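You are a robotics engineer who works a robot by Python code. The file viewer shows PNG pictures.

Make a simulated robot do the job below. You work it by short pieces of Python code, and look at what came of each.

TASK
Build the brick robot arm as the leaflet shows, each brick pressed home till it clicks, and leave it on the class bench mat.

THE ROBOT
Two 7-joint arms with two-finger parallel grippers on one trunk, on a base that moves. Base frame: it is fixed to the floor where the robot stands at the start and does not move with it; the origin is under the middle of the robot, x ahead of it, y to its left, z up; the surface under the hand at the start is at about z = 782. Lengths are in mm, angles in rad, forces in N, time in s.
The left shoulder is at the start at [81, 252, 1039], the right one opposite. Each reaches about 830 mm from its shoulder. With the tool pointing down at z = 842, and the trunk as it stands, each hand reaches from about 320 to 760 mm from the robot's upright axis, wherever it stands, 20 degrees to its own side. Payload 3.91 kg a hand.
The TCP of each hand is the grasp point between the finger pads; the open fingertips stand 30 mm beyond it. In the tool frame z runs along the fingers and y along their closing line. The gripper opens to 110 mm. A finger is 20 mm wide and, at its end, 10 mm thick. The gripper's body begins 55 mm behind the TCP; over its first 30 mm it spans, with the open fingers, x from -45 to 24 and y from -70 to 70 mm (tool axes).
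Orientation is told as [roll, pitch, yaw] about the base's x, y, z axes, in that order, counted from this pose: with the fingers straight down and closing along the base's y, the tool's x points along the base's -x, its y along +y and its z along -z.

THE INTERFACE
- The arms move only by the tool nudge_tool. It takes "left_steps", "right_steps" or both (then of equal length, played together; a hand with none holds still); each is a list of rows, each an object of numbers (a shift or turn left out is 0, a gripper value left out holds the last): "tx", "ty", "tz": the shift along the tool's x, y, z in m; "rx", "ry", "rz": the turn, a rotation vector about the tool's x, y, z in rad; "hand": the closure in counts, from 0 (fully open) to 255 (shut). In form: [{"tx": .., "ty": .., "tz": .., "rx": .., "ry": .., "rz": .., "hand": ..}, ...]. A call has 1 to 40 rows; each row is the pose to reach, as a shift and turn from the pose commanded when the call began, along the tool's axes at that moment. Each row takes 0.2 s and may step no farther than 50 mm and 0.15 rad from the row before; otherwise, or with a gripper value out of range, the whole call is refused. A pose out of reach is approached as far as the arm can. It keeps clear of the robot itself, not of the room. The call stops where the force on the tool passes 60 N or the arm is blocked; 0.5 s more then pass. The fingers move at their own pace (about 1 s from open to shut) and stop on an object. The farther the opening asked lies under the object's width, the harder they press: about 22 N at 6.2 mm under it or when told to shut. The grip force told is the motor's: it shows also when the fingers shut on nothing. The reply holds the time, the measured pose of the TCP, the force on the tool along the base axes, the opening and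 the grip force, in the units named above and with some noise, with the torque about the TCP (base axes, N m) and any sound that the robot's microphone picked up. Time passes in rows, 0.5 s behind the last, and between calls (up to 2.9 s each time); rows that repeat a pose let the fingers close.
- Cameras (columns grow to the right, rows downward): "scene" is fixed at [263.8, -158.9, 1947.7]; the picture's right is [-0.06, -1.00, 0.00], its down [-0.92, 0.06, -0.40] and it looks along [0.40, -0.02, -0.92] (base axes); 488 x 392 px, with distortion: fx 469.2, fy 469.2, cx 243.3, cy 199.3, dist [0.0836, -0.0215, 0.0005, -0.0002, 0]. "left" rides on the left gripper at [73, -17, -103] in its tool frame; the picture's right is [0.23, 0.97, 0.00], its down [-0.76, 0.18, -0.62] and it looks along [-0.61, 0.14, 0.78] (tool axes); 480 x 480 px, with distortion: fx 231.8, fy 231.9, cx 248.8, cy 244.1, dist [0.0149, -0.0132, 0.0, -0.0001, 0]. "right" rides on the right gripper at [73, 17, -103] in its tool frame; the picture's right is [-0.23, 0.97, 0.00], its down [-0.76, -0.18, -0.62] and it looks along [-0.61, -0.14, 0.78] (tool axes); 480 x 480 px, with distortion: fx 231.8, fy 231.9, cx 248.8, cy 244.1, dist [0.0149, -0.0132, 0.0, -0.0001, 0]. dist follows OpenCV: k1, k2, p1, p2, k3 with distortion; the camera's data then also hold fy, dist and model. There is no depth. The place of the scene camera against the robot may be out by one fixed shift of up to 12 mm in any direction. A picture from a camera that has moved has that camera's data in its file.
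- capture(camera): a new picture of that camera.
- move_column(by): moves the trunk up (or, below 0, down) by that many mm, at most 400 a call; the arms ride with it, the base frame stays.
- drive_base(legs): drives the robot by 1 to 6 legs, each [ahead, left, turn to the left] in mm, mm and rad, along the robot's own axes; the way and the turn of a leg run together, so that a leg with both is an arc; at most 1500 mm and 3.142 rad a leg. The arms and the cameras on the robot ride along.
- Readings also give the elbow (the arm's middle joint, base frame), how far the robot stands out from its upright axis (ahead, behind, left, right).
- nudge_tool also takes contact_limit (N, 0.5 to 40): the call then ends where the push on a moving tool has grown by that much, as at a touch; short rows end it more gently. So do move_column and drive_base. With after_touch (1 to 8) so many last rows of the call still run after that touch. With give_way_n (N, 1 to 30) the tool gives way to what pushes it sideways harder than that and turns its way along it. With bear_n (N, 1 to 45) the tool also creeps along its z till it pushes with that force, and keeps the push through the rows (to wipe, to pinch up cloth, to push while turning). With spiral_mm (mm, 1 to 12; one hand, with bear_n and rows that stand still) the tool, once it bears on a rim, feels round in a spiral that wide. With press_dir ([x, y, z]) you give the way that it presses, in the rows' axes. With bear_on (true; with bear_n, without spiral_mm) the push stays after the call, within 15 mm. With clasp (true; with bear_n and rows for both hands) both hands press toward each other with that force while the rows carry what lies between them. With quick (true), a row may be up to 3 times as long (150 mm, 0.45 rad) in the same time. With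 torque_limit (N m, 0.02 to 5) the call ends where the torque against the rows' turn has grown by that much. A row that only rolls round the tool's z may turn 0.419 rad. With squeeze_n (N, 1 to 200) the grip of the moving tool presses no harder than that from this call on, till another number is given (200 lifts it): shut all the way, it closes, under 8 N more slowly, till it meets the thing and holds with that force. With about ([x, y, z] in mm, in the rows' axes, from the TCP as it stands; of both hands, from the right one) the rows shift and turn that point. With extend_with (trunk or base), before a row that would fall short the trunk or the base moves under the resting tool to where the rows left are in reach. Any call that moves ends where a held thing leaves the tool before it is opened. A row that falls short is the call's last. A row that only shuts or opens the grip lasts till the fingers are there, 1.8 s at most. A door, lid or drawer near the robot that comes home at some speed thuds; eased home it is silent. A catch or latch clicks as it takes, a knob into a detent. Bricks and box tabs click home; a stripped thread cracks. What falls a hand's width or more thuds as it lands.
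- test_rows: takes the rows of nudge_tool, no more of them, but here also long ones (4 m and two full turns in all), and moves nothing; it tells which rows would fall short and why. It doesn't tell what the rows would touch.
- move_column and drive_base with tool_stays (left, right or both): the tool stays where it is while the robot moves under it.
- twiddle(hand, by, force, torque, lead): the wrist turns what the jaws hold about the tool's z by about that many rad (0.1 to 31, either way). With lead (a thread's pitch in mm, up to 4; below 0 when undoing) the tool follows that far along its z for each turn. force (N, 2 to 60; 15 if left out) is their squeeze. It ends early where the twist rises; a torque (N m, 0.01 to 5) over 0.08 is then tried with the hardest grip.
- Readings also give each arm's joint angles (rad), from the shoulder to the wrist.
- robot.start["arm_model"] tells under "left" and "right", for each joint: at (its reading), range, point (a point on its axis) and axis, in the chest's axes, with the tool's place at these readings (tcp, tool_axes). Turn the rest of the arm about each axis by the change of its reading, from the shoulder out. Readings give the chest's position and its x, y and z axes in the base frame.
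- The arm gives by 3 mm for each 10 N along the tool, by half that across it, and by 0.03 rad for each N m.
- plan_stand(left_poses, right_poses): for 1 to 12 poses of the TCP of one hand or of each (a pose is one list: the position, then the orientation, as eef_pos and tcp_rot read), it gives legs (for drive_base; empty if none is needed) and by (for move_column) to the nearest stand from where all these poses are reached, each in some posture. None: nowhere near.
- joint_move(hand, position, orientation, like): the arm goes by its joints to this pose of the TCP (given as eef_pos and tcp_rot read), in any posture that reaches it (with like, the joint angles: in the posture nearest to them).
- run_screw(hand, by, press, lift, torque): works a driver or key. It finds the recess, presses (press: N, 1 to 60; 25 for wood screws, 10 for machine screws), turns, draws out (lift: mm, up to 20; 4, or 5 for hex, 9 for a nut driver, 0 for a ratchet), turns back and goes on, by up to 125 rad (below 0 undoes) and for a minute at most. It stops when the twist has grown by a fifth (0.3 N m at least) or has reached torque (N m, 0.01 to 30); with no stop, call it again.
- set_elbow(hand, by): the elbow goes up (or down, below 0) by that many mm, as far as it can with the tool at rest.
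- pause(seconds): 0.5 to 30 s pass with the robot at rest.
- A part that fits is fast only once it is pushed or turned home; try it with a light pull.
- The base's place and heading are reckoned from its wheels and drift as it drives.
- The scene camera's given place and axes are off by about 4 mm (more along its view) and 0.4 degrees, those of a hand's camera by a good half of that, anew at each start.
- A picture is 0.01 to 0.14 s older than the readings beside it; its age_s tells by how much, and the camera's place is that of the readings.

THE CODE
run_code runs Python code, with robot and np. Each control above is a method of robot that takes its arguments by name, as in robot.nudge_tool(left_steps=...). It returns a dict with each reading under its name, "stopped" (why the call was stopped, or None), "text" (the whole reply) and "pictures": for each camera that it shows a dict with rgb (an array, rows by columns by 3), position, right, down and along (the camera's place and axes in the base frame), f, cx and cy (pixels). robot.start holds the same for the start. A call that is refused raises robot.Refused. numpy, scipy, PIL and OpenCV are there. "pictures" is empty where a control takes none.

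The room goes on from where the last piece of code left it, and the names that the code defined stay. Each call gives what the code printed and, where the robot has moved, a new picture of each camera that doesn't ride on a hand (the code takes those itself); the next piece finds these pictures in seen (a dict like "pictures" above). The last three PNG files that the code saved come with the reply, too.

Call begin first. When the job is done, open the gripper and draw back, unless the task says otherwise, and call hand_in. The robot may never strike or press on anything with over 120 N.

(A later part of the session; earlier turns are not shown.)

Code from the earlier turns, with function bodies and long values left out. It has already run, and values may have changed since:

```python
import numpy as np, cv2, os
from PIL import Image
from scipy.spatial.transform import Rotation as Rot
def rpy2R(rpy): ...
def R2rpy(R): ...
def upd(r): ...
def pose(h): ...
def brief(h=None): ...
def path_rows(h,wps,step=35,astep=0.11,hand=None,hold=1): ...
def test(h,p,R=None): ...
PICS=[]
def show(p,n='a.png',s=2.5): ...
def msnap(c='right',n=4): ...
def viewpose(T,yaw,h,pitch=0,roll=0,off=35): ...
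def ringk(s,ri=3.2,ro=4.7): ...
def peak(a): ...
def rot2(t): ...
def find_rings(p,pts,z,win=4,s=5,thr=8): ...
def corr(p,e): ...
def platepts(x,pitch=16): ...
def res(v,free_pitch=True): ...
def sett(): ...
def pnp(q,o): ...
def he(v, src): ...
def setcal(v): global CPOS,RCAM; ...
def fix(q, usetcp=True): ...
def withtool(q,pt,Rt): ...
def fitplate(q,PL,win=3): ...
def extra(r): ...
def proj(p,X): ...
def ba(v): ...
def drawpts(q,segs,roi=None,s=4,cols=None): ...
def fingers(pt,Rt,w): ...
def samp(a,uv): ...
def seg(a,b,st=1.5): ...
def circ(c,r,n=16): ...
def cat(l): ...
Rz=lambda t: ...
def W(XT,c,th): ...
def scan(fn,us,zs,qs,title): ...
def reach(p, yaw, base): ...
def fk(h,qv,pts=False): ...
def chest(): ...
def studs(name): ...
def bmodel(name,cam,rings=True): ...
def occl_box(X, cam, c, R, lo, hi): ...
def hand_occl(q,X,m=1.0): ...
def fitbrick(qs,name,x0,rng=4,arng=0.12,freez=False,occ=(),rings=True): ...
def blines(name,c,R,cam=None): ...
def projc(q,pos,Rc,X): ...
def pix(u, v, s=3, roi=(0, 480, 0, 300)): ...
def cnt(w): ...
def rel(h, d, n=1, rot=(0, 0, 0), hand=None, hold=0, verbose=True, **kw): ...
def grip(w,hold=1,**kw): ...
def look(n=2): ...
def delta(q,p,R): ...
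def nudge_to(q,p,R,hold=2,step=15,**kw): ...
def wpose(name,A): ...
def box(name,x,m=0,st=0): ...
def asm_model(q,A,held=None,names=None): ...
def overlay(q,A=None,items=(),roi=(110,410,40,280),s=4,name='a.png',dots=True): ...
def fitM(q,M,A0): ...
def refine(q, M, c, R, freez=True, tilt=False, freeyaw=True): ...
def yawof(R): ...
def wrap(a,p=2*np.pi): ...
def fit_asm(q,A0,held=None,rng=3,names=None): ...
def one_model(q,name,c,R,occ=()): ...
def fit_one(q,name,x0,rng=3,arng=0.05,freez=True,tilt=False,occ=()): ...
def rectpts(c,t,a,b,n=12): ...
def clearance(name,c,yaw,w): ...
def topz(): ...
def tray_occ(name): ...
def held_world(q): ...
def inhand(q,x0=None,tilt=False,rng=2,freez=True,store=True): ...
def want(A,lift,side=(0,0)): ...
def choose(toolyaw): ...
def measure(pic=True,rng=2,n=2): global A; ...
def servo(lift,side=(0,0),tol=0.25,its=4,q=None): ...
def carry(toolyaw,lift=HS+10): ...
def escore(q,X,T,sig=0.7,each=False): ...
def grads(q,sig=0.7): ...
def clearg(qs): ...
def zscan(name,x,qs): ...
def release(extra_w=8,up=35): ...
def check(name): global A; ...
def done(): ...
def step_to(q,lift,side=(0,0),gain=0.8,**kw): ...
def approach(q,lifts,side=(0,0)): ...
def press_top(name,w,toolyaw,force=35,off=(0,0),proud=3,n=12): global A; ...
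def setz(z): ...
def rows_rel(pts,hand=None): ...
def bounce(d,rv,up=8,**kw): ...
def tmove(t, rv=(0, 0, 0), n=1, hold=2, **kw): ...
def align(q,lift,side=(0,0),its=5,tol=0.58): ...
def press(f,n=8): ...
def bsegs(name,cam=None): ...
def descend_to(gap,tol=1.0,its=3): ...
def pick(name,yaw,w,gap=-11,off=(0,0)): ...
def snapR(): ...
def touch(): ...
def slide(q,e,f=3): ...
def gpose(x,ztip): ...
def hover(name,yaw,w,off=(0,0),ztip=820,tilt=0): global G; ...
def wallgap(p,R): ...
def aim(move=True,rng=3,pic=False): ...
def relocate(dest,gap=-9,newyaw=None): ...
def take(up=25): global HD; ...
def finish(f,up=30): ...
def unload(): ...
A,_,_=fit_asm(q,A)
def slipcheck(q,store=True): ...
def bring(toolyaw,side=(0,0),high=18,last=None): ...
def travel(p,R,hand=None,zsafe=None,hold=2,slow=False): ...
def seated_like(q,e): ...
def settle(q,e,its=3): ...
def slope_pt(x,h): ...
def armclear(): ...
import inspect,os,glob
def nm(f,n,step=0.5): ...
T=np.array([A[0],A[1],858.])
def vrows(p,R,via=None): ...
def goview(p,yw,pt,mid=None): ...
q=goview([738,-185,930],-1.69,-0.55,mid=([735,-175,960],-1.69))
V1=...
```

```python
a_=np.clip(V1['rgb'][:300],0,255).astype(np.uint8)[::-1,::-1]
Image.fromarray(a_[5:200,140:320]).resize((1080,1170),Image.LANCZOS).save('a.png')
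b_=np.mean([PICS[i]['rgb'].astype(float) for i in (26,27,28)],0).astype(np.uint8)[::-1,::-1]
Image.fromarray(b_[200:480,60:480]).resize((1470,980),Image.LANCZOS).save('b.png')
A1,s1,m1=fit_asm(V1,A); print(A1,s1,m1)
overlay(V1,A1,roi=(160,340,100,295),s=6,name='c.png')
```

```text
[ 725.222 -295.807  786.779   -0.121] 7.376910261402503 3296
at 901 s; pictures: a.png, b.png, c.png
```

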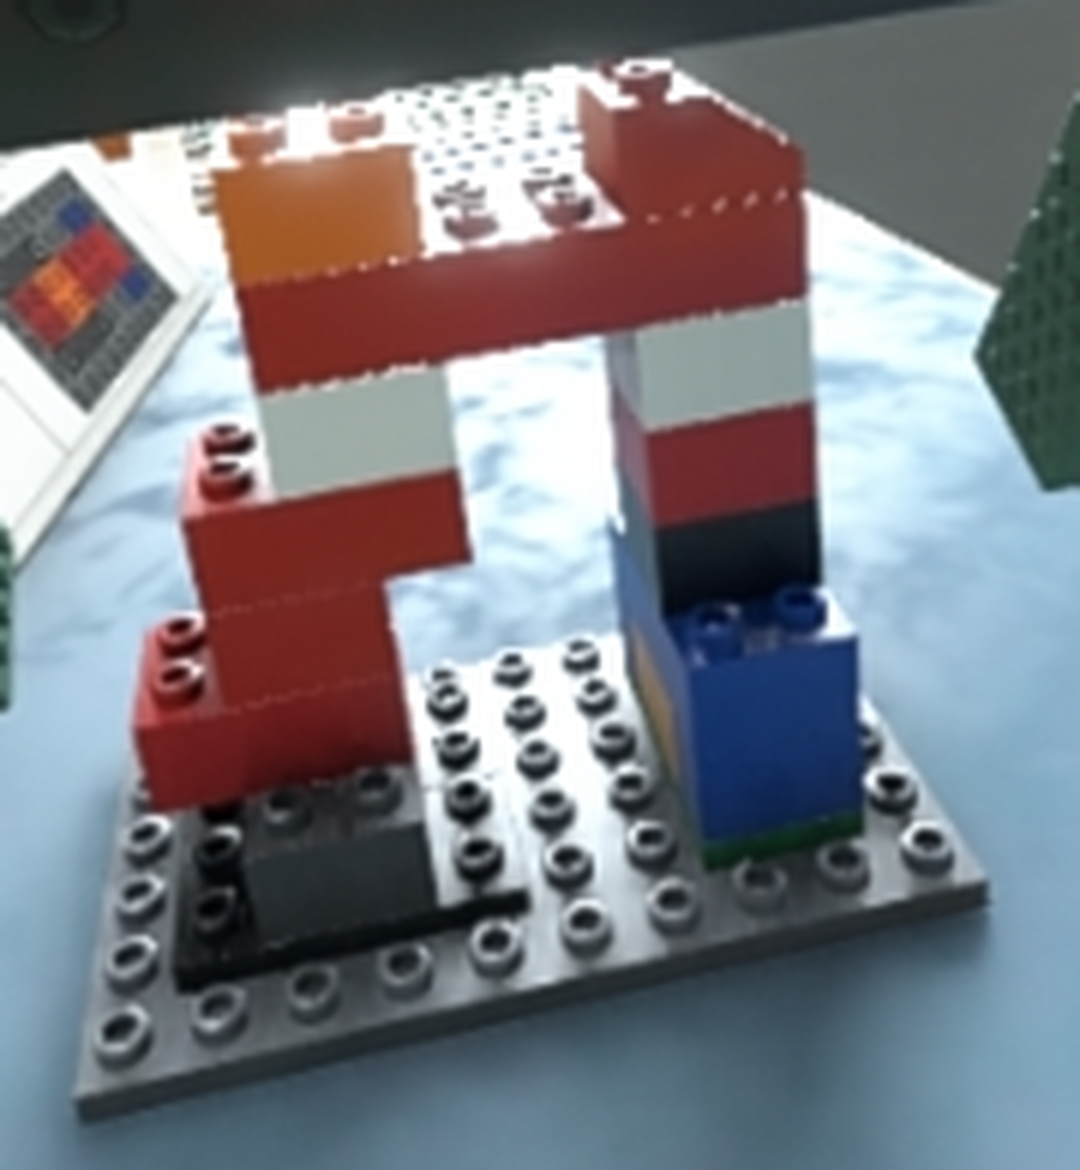

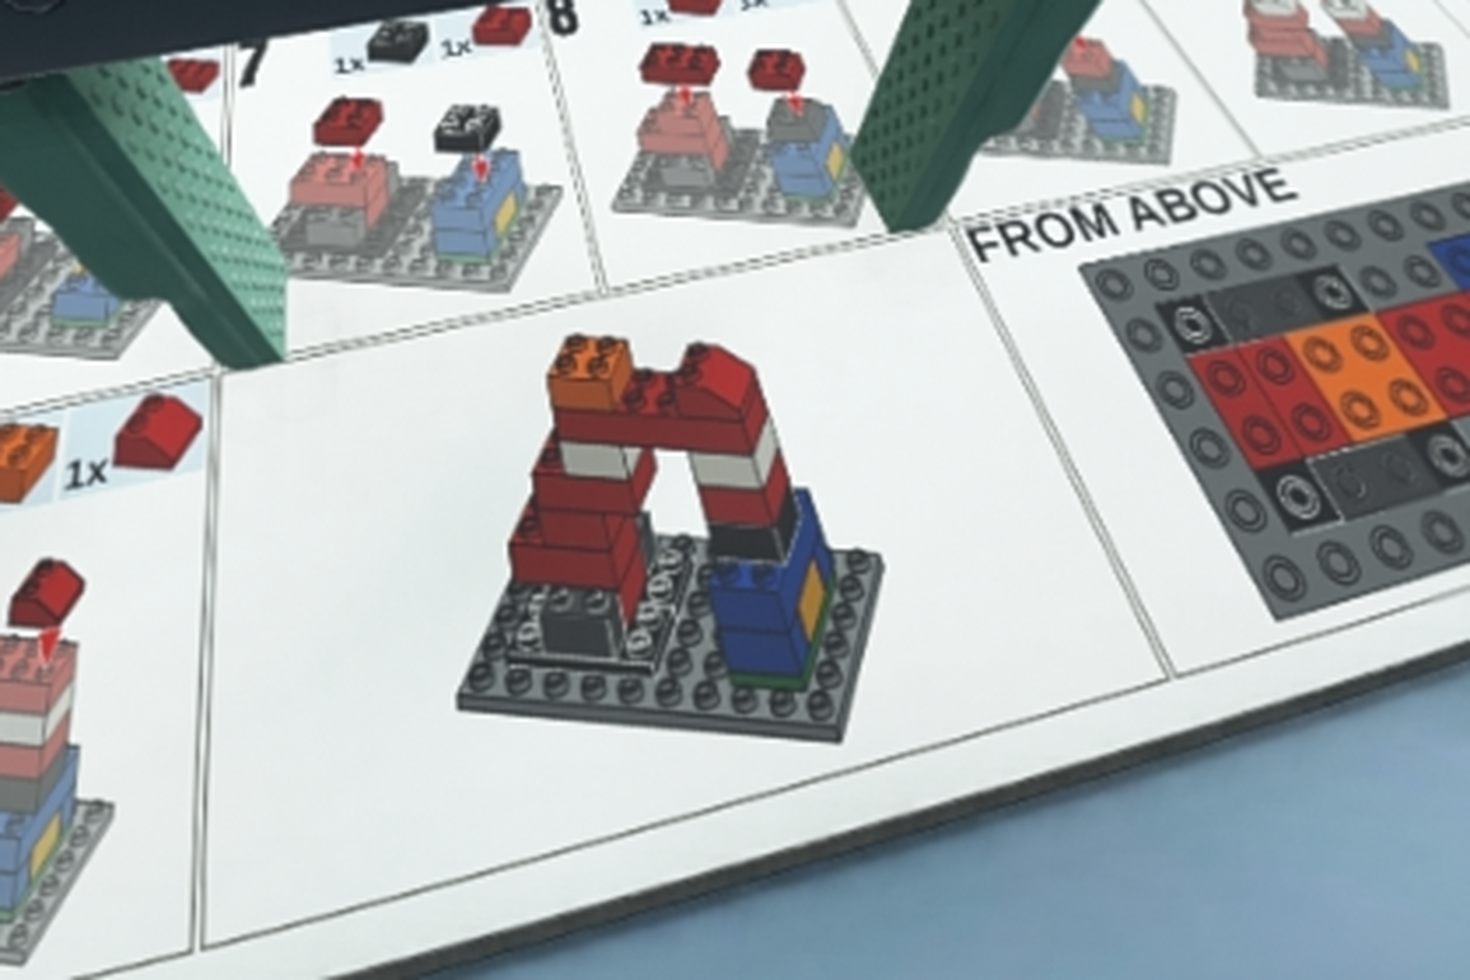

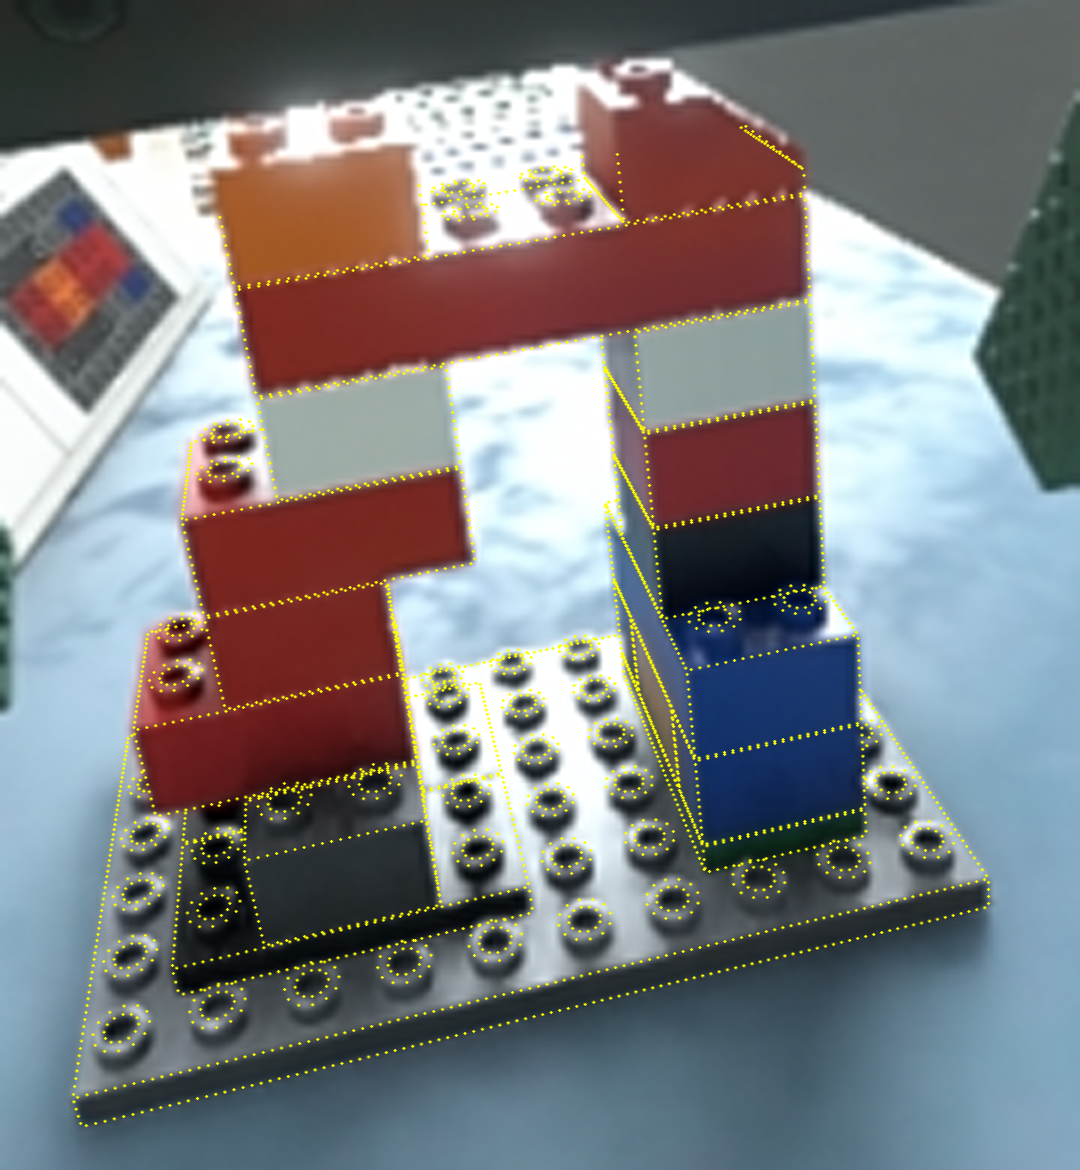

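```python
q=goview([780,20,1010],-1.3,-0.1,mid=([745,-110,975],-1.6))
brief('left')
if q is not None:
    show(q,'a.png',3)
    A2,s2,m2=fit_asm(q,A); print(A2,s2,m2)
sc_=robot.capture(camera='scene')['pictures']['scene']['rgb']
Image.fromarray(np.asarray(sc_).astype(np.uint8)).resize((1464,1176),Image.BICUBIC).save('b.png')
```

```text
15 every row is in reach
right pos [ 779.6   22.5 1012.2] rot [ 0.004 -0.099 -1.306] F [-0.4 -0.4  0.3] w 109.4 g 0.1 t 903.9 stop None
elbow [678.2, -251.7, 1201.9] arm axis to model 240
left pos [ 800.1  475.1 1159.9] rot [ 0.002 -0.004  0.302] F [ 0.8  0.2 -0.4] w 110.1 g 0.1 t 903.9 stop None
[ 725.018 -296.111  786.176   -0.129] 7.321757335147057 1082
at 904 s; pictures: scene, a.png, b.png
```

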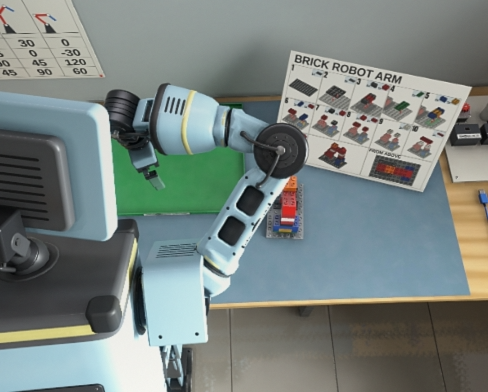

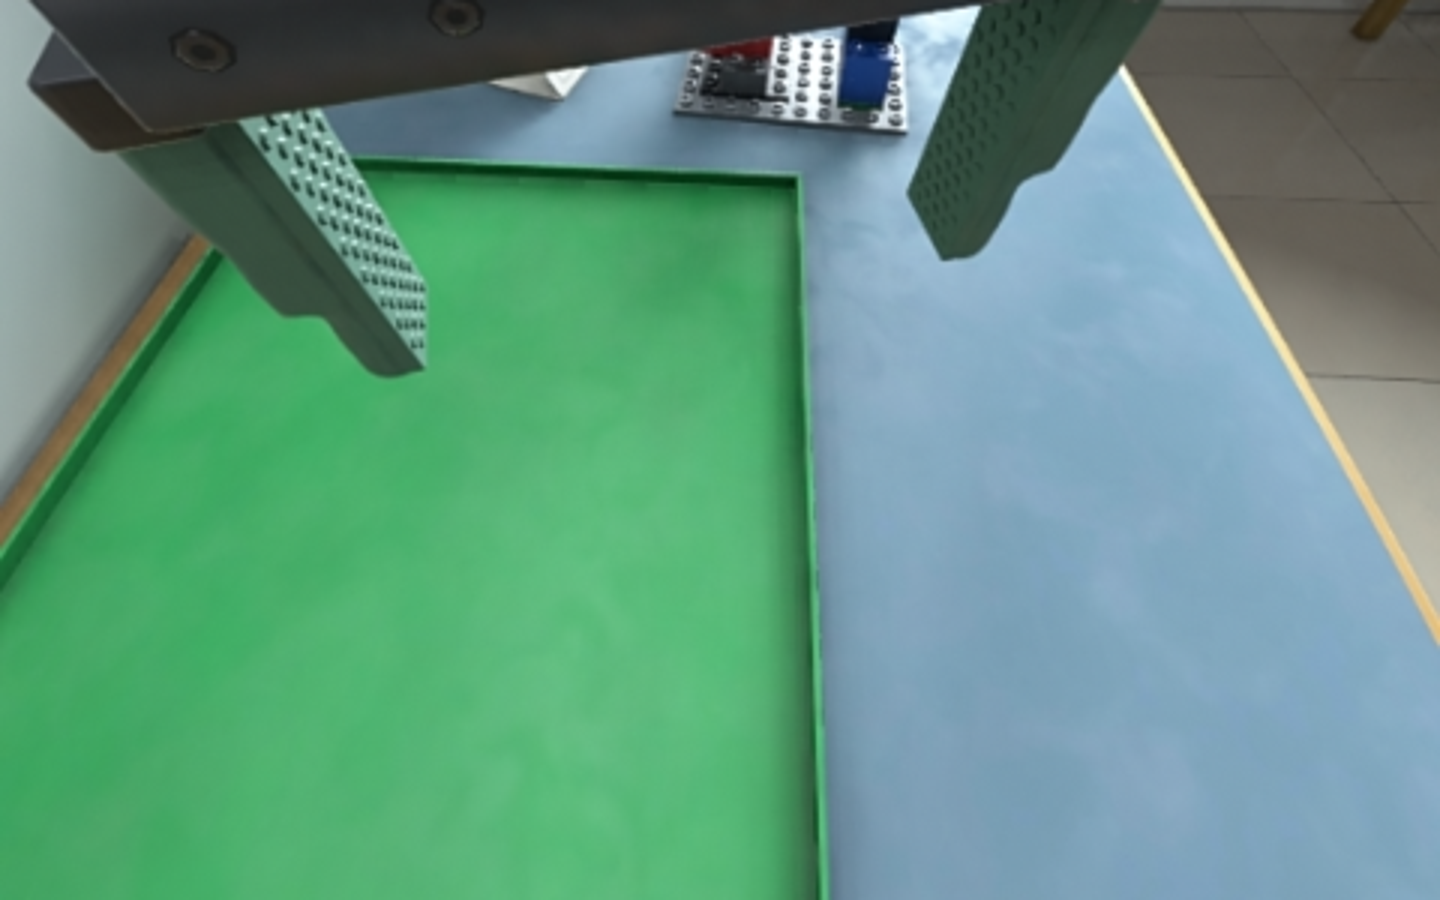

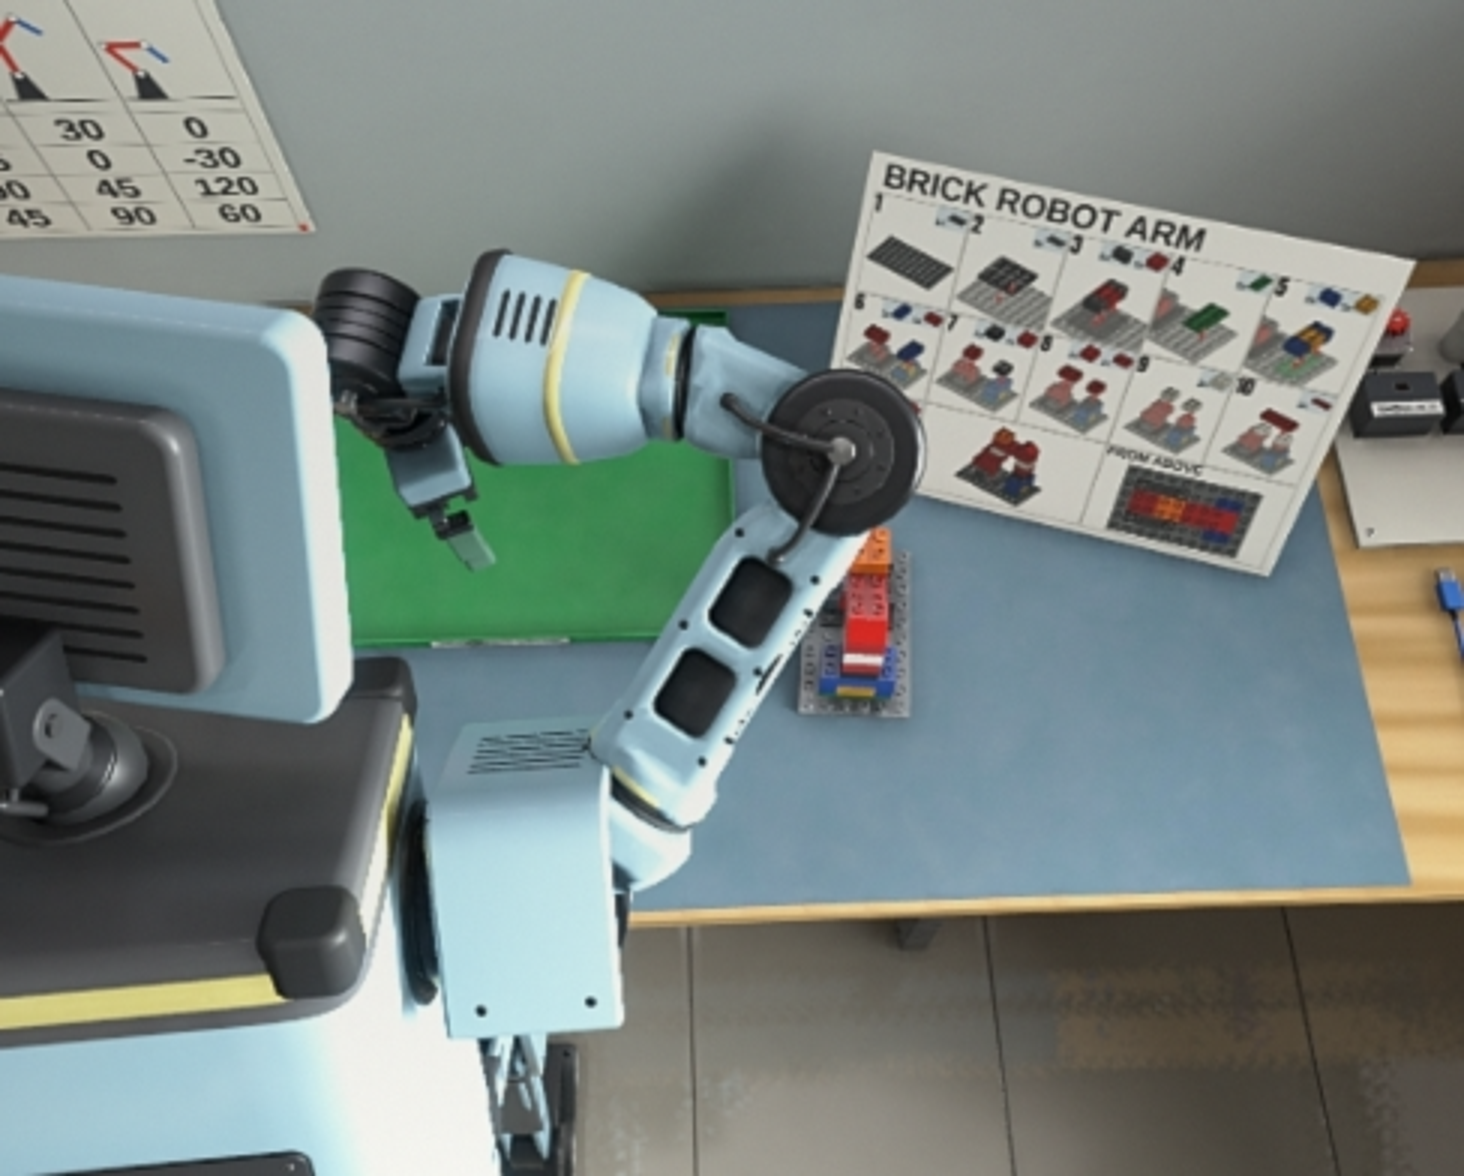

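Request:
hand_in()

```text
Handed in.
```

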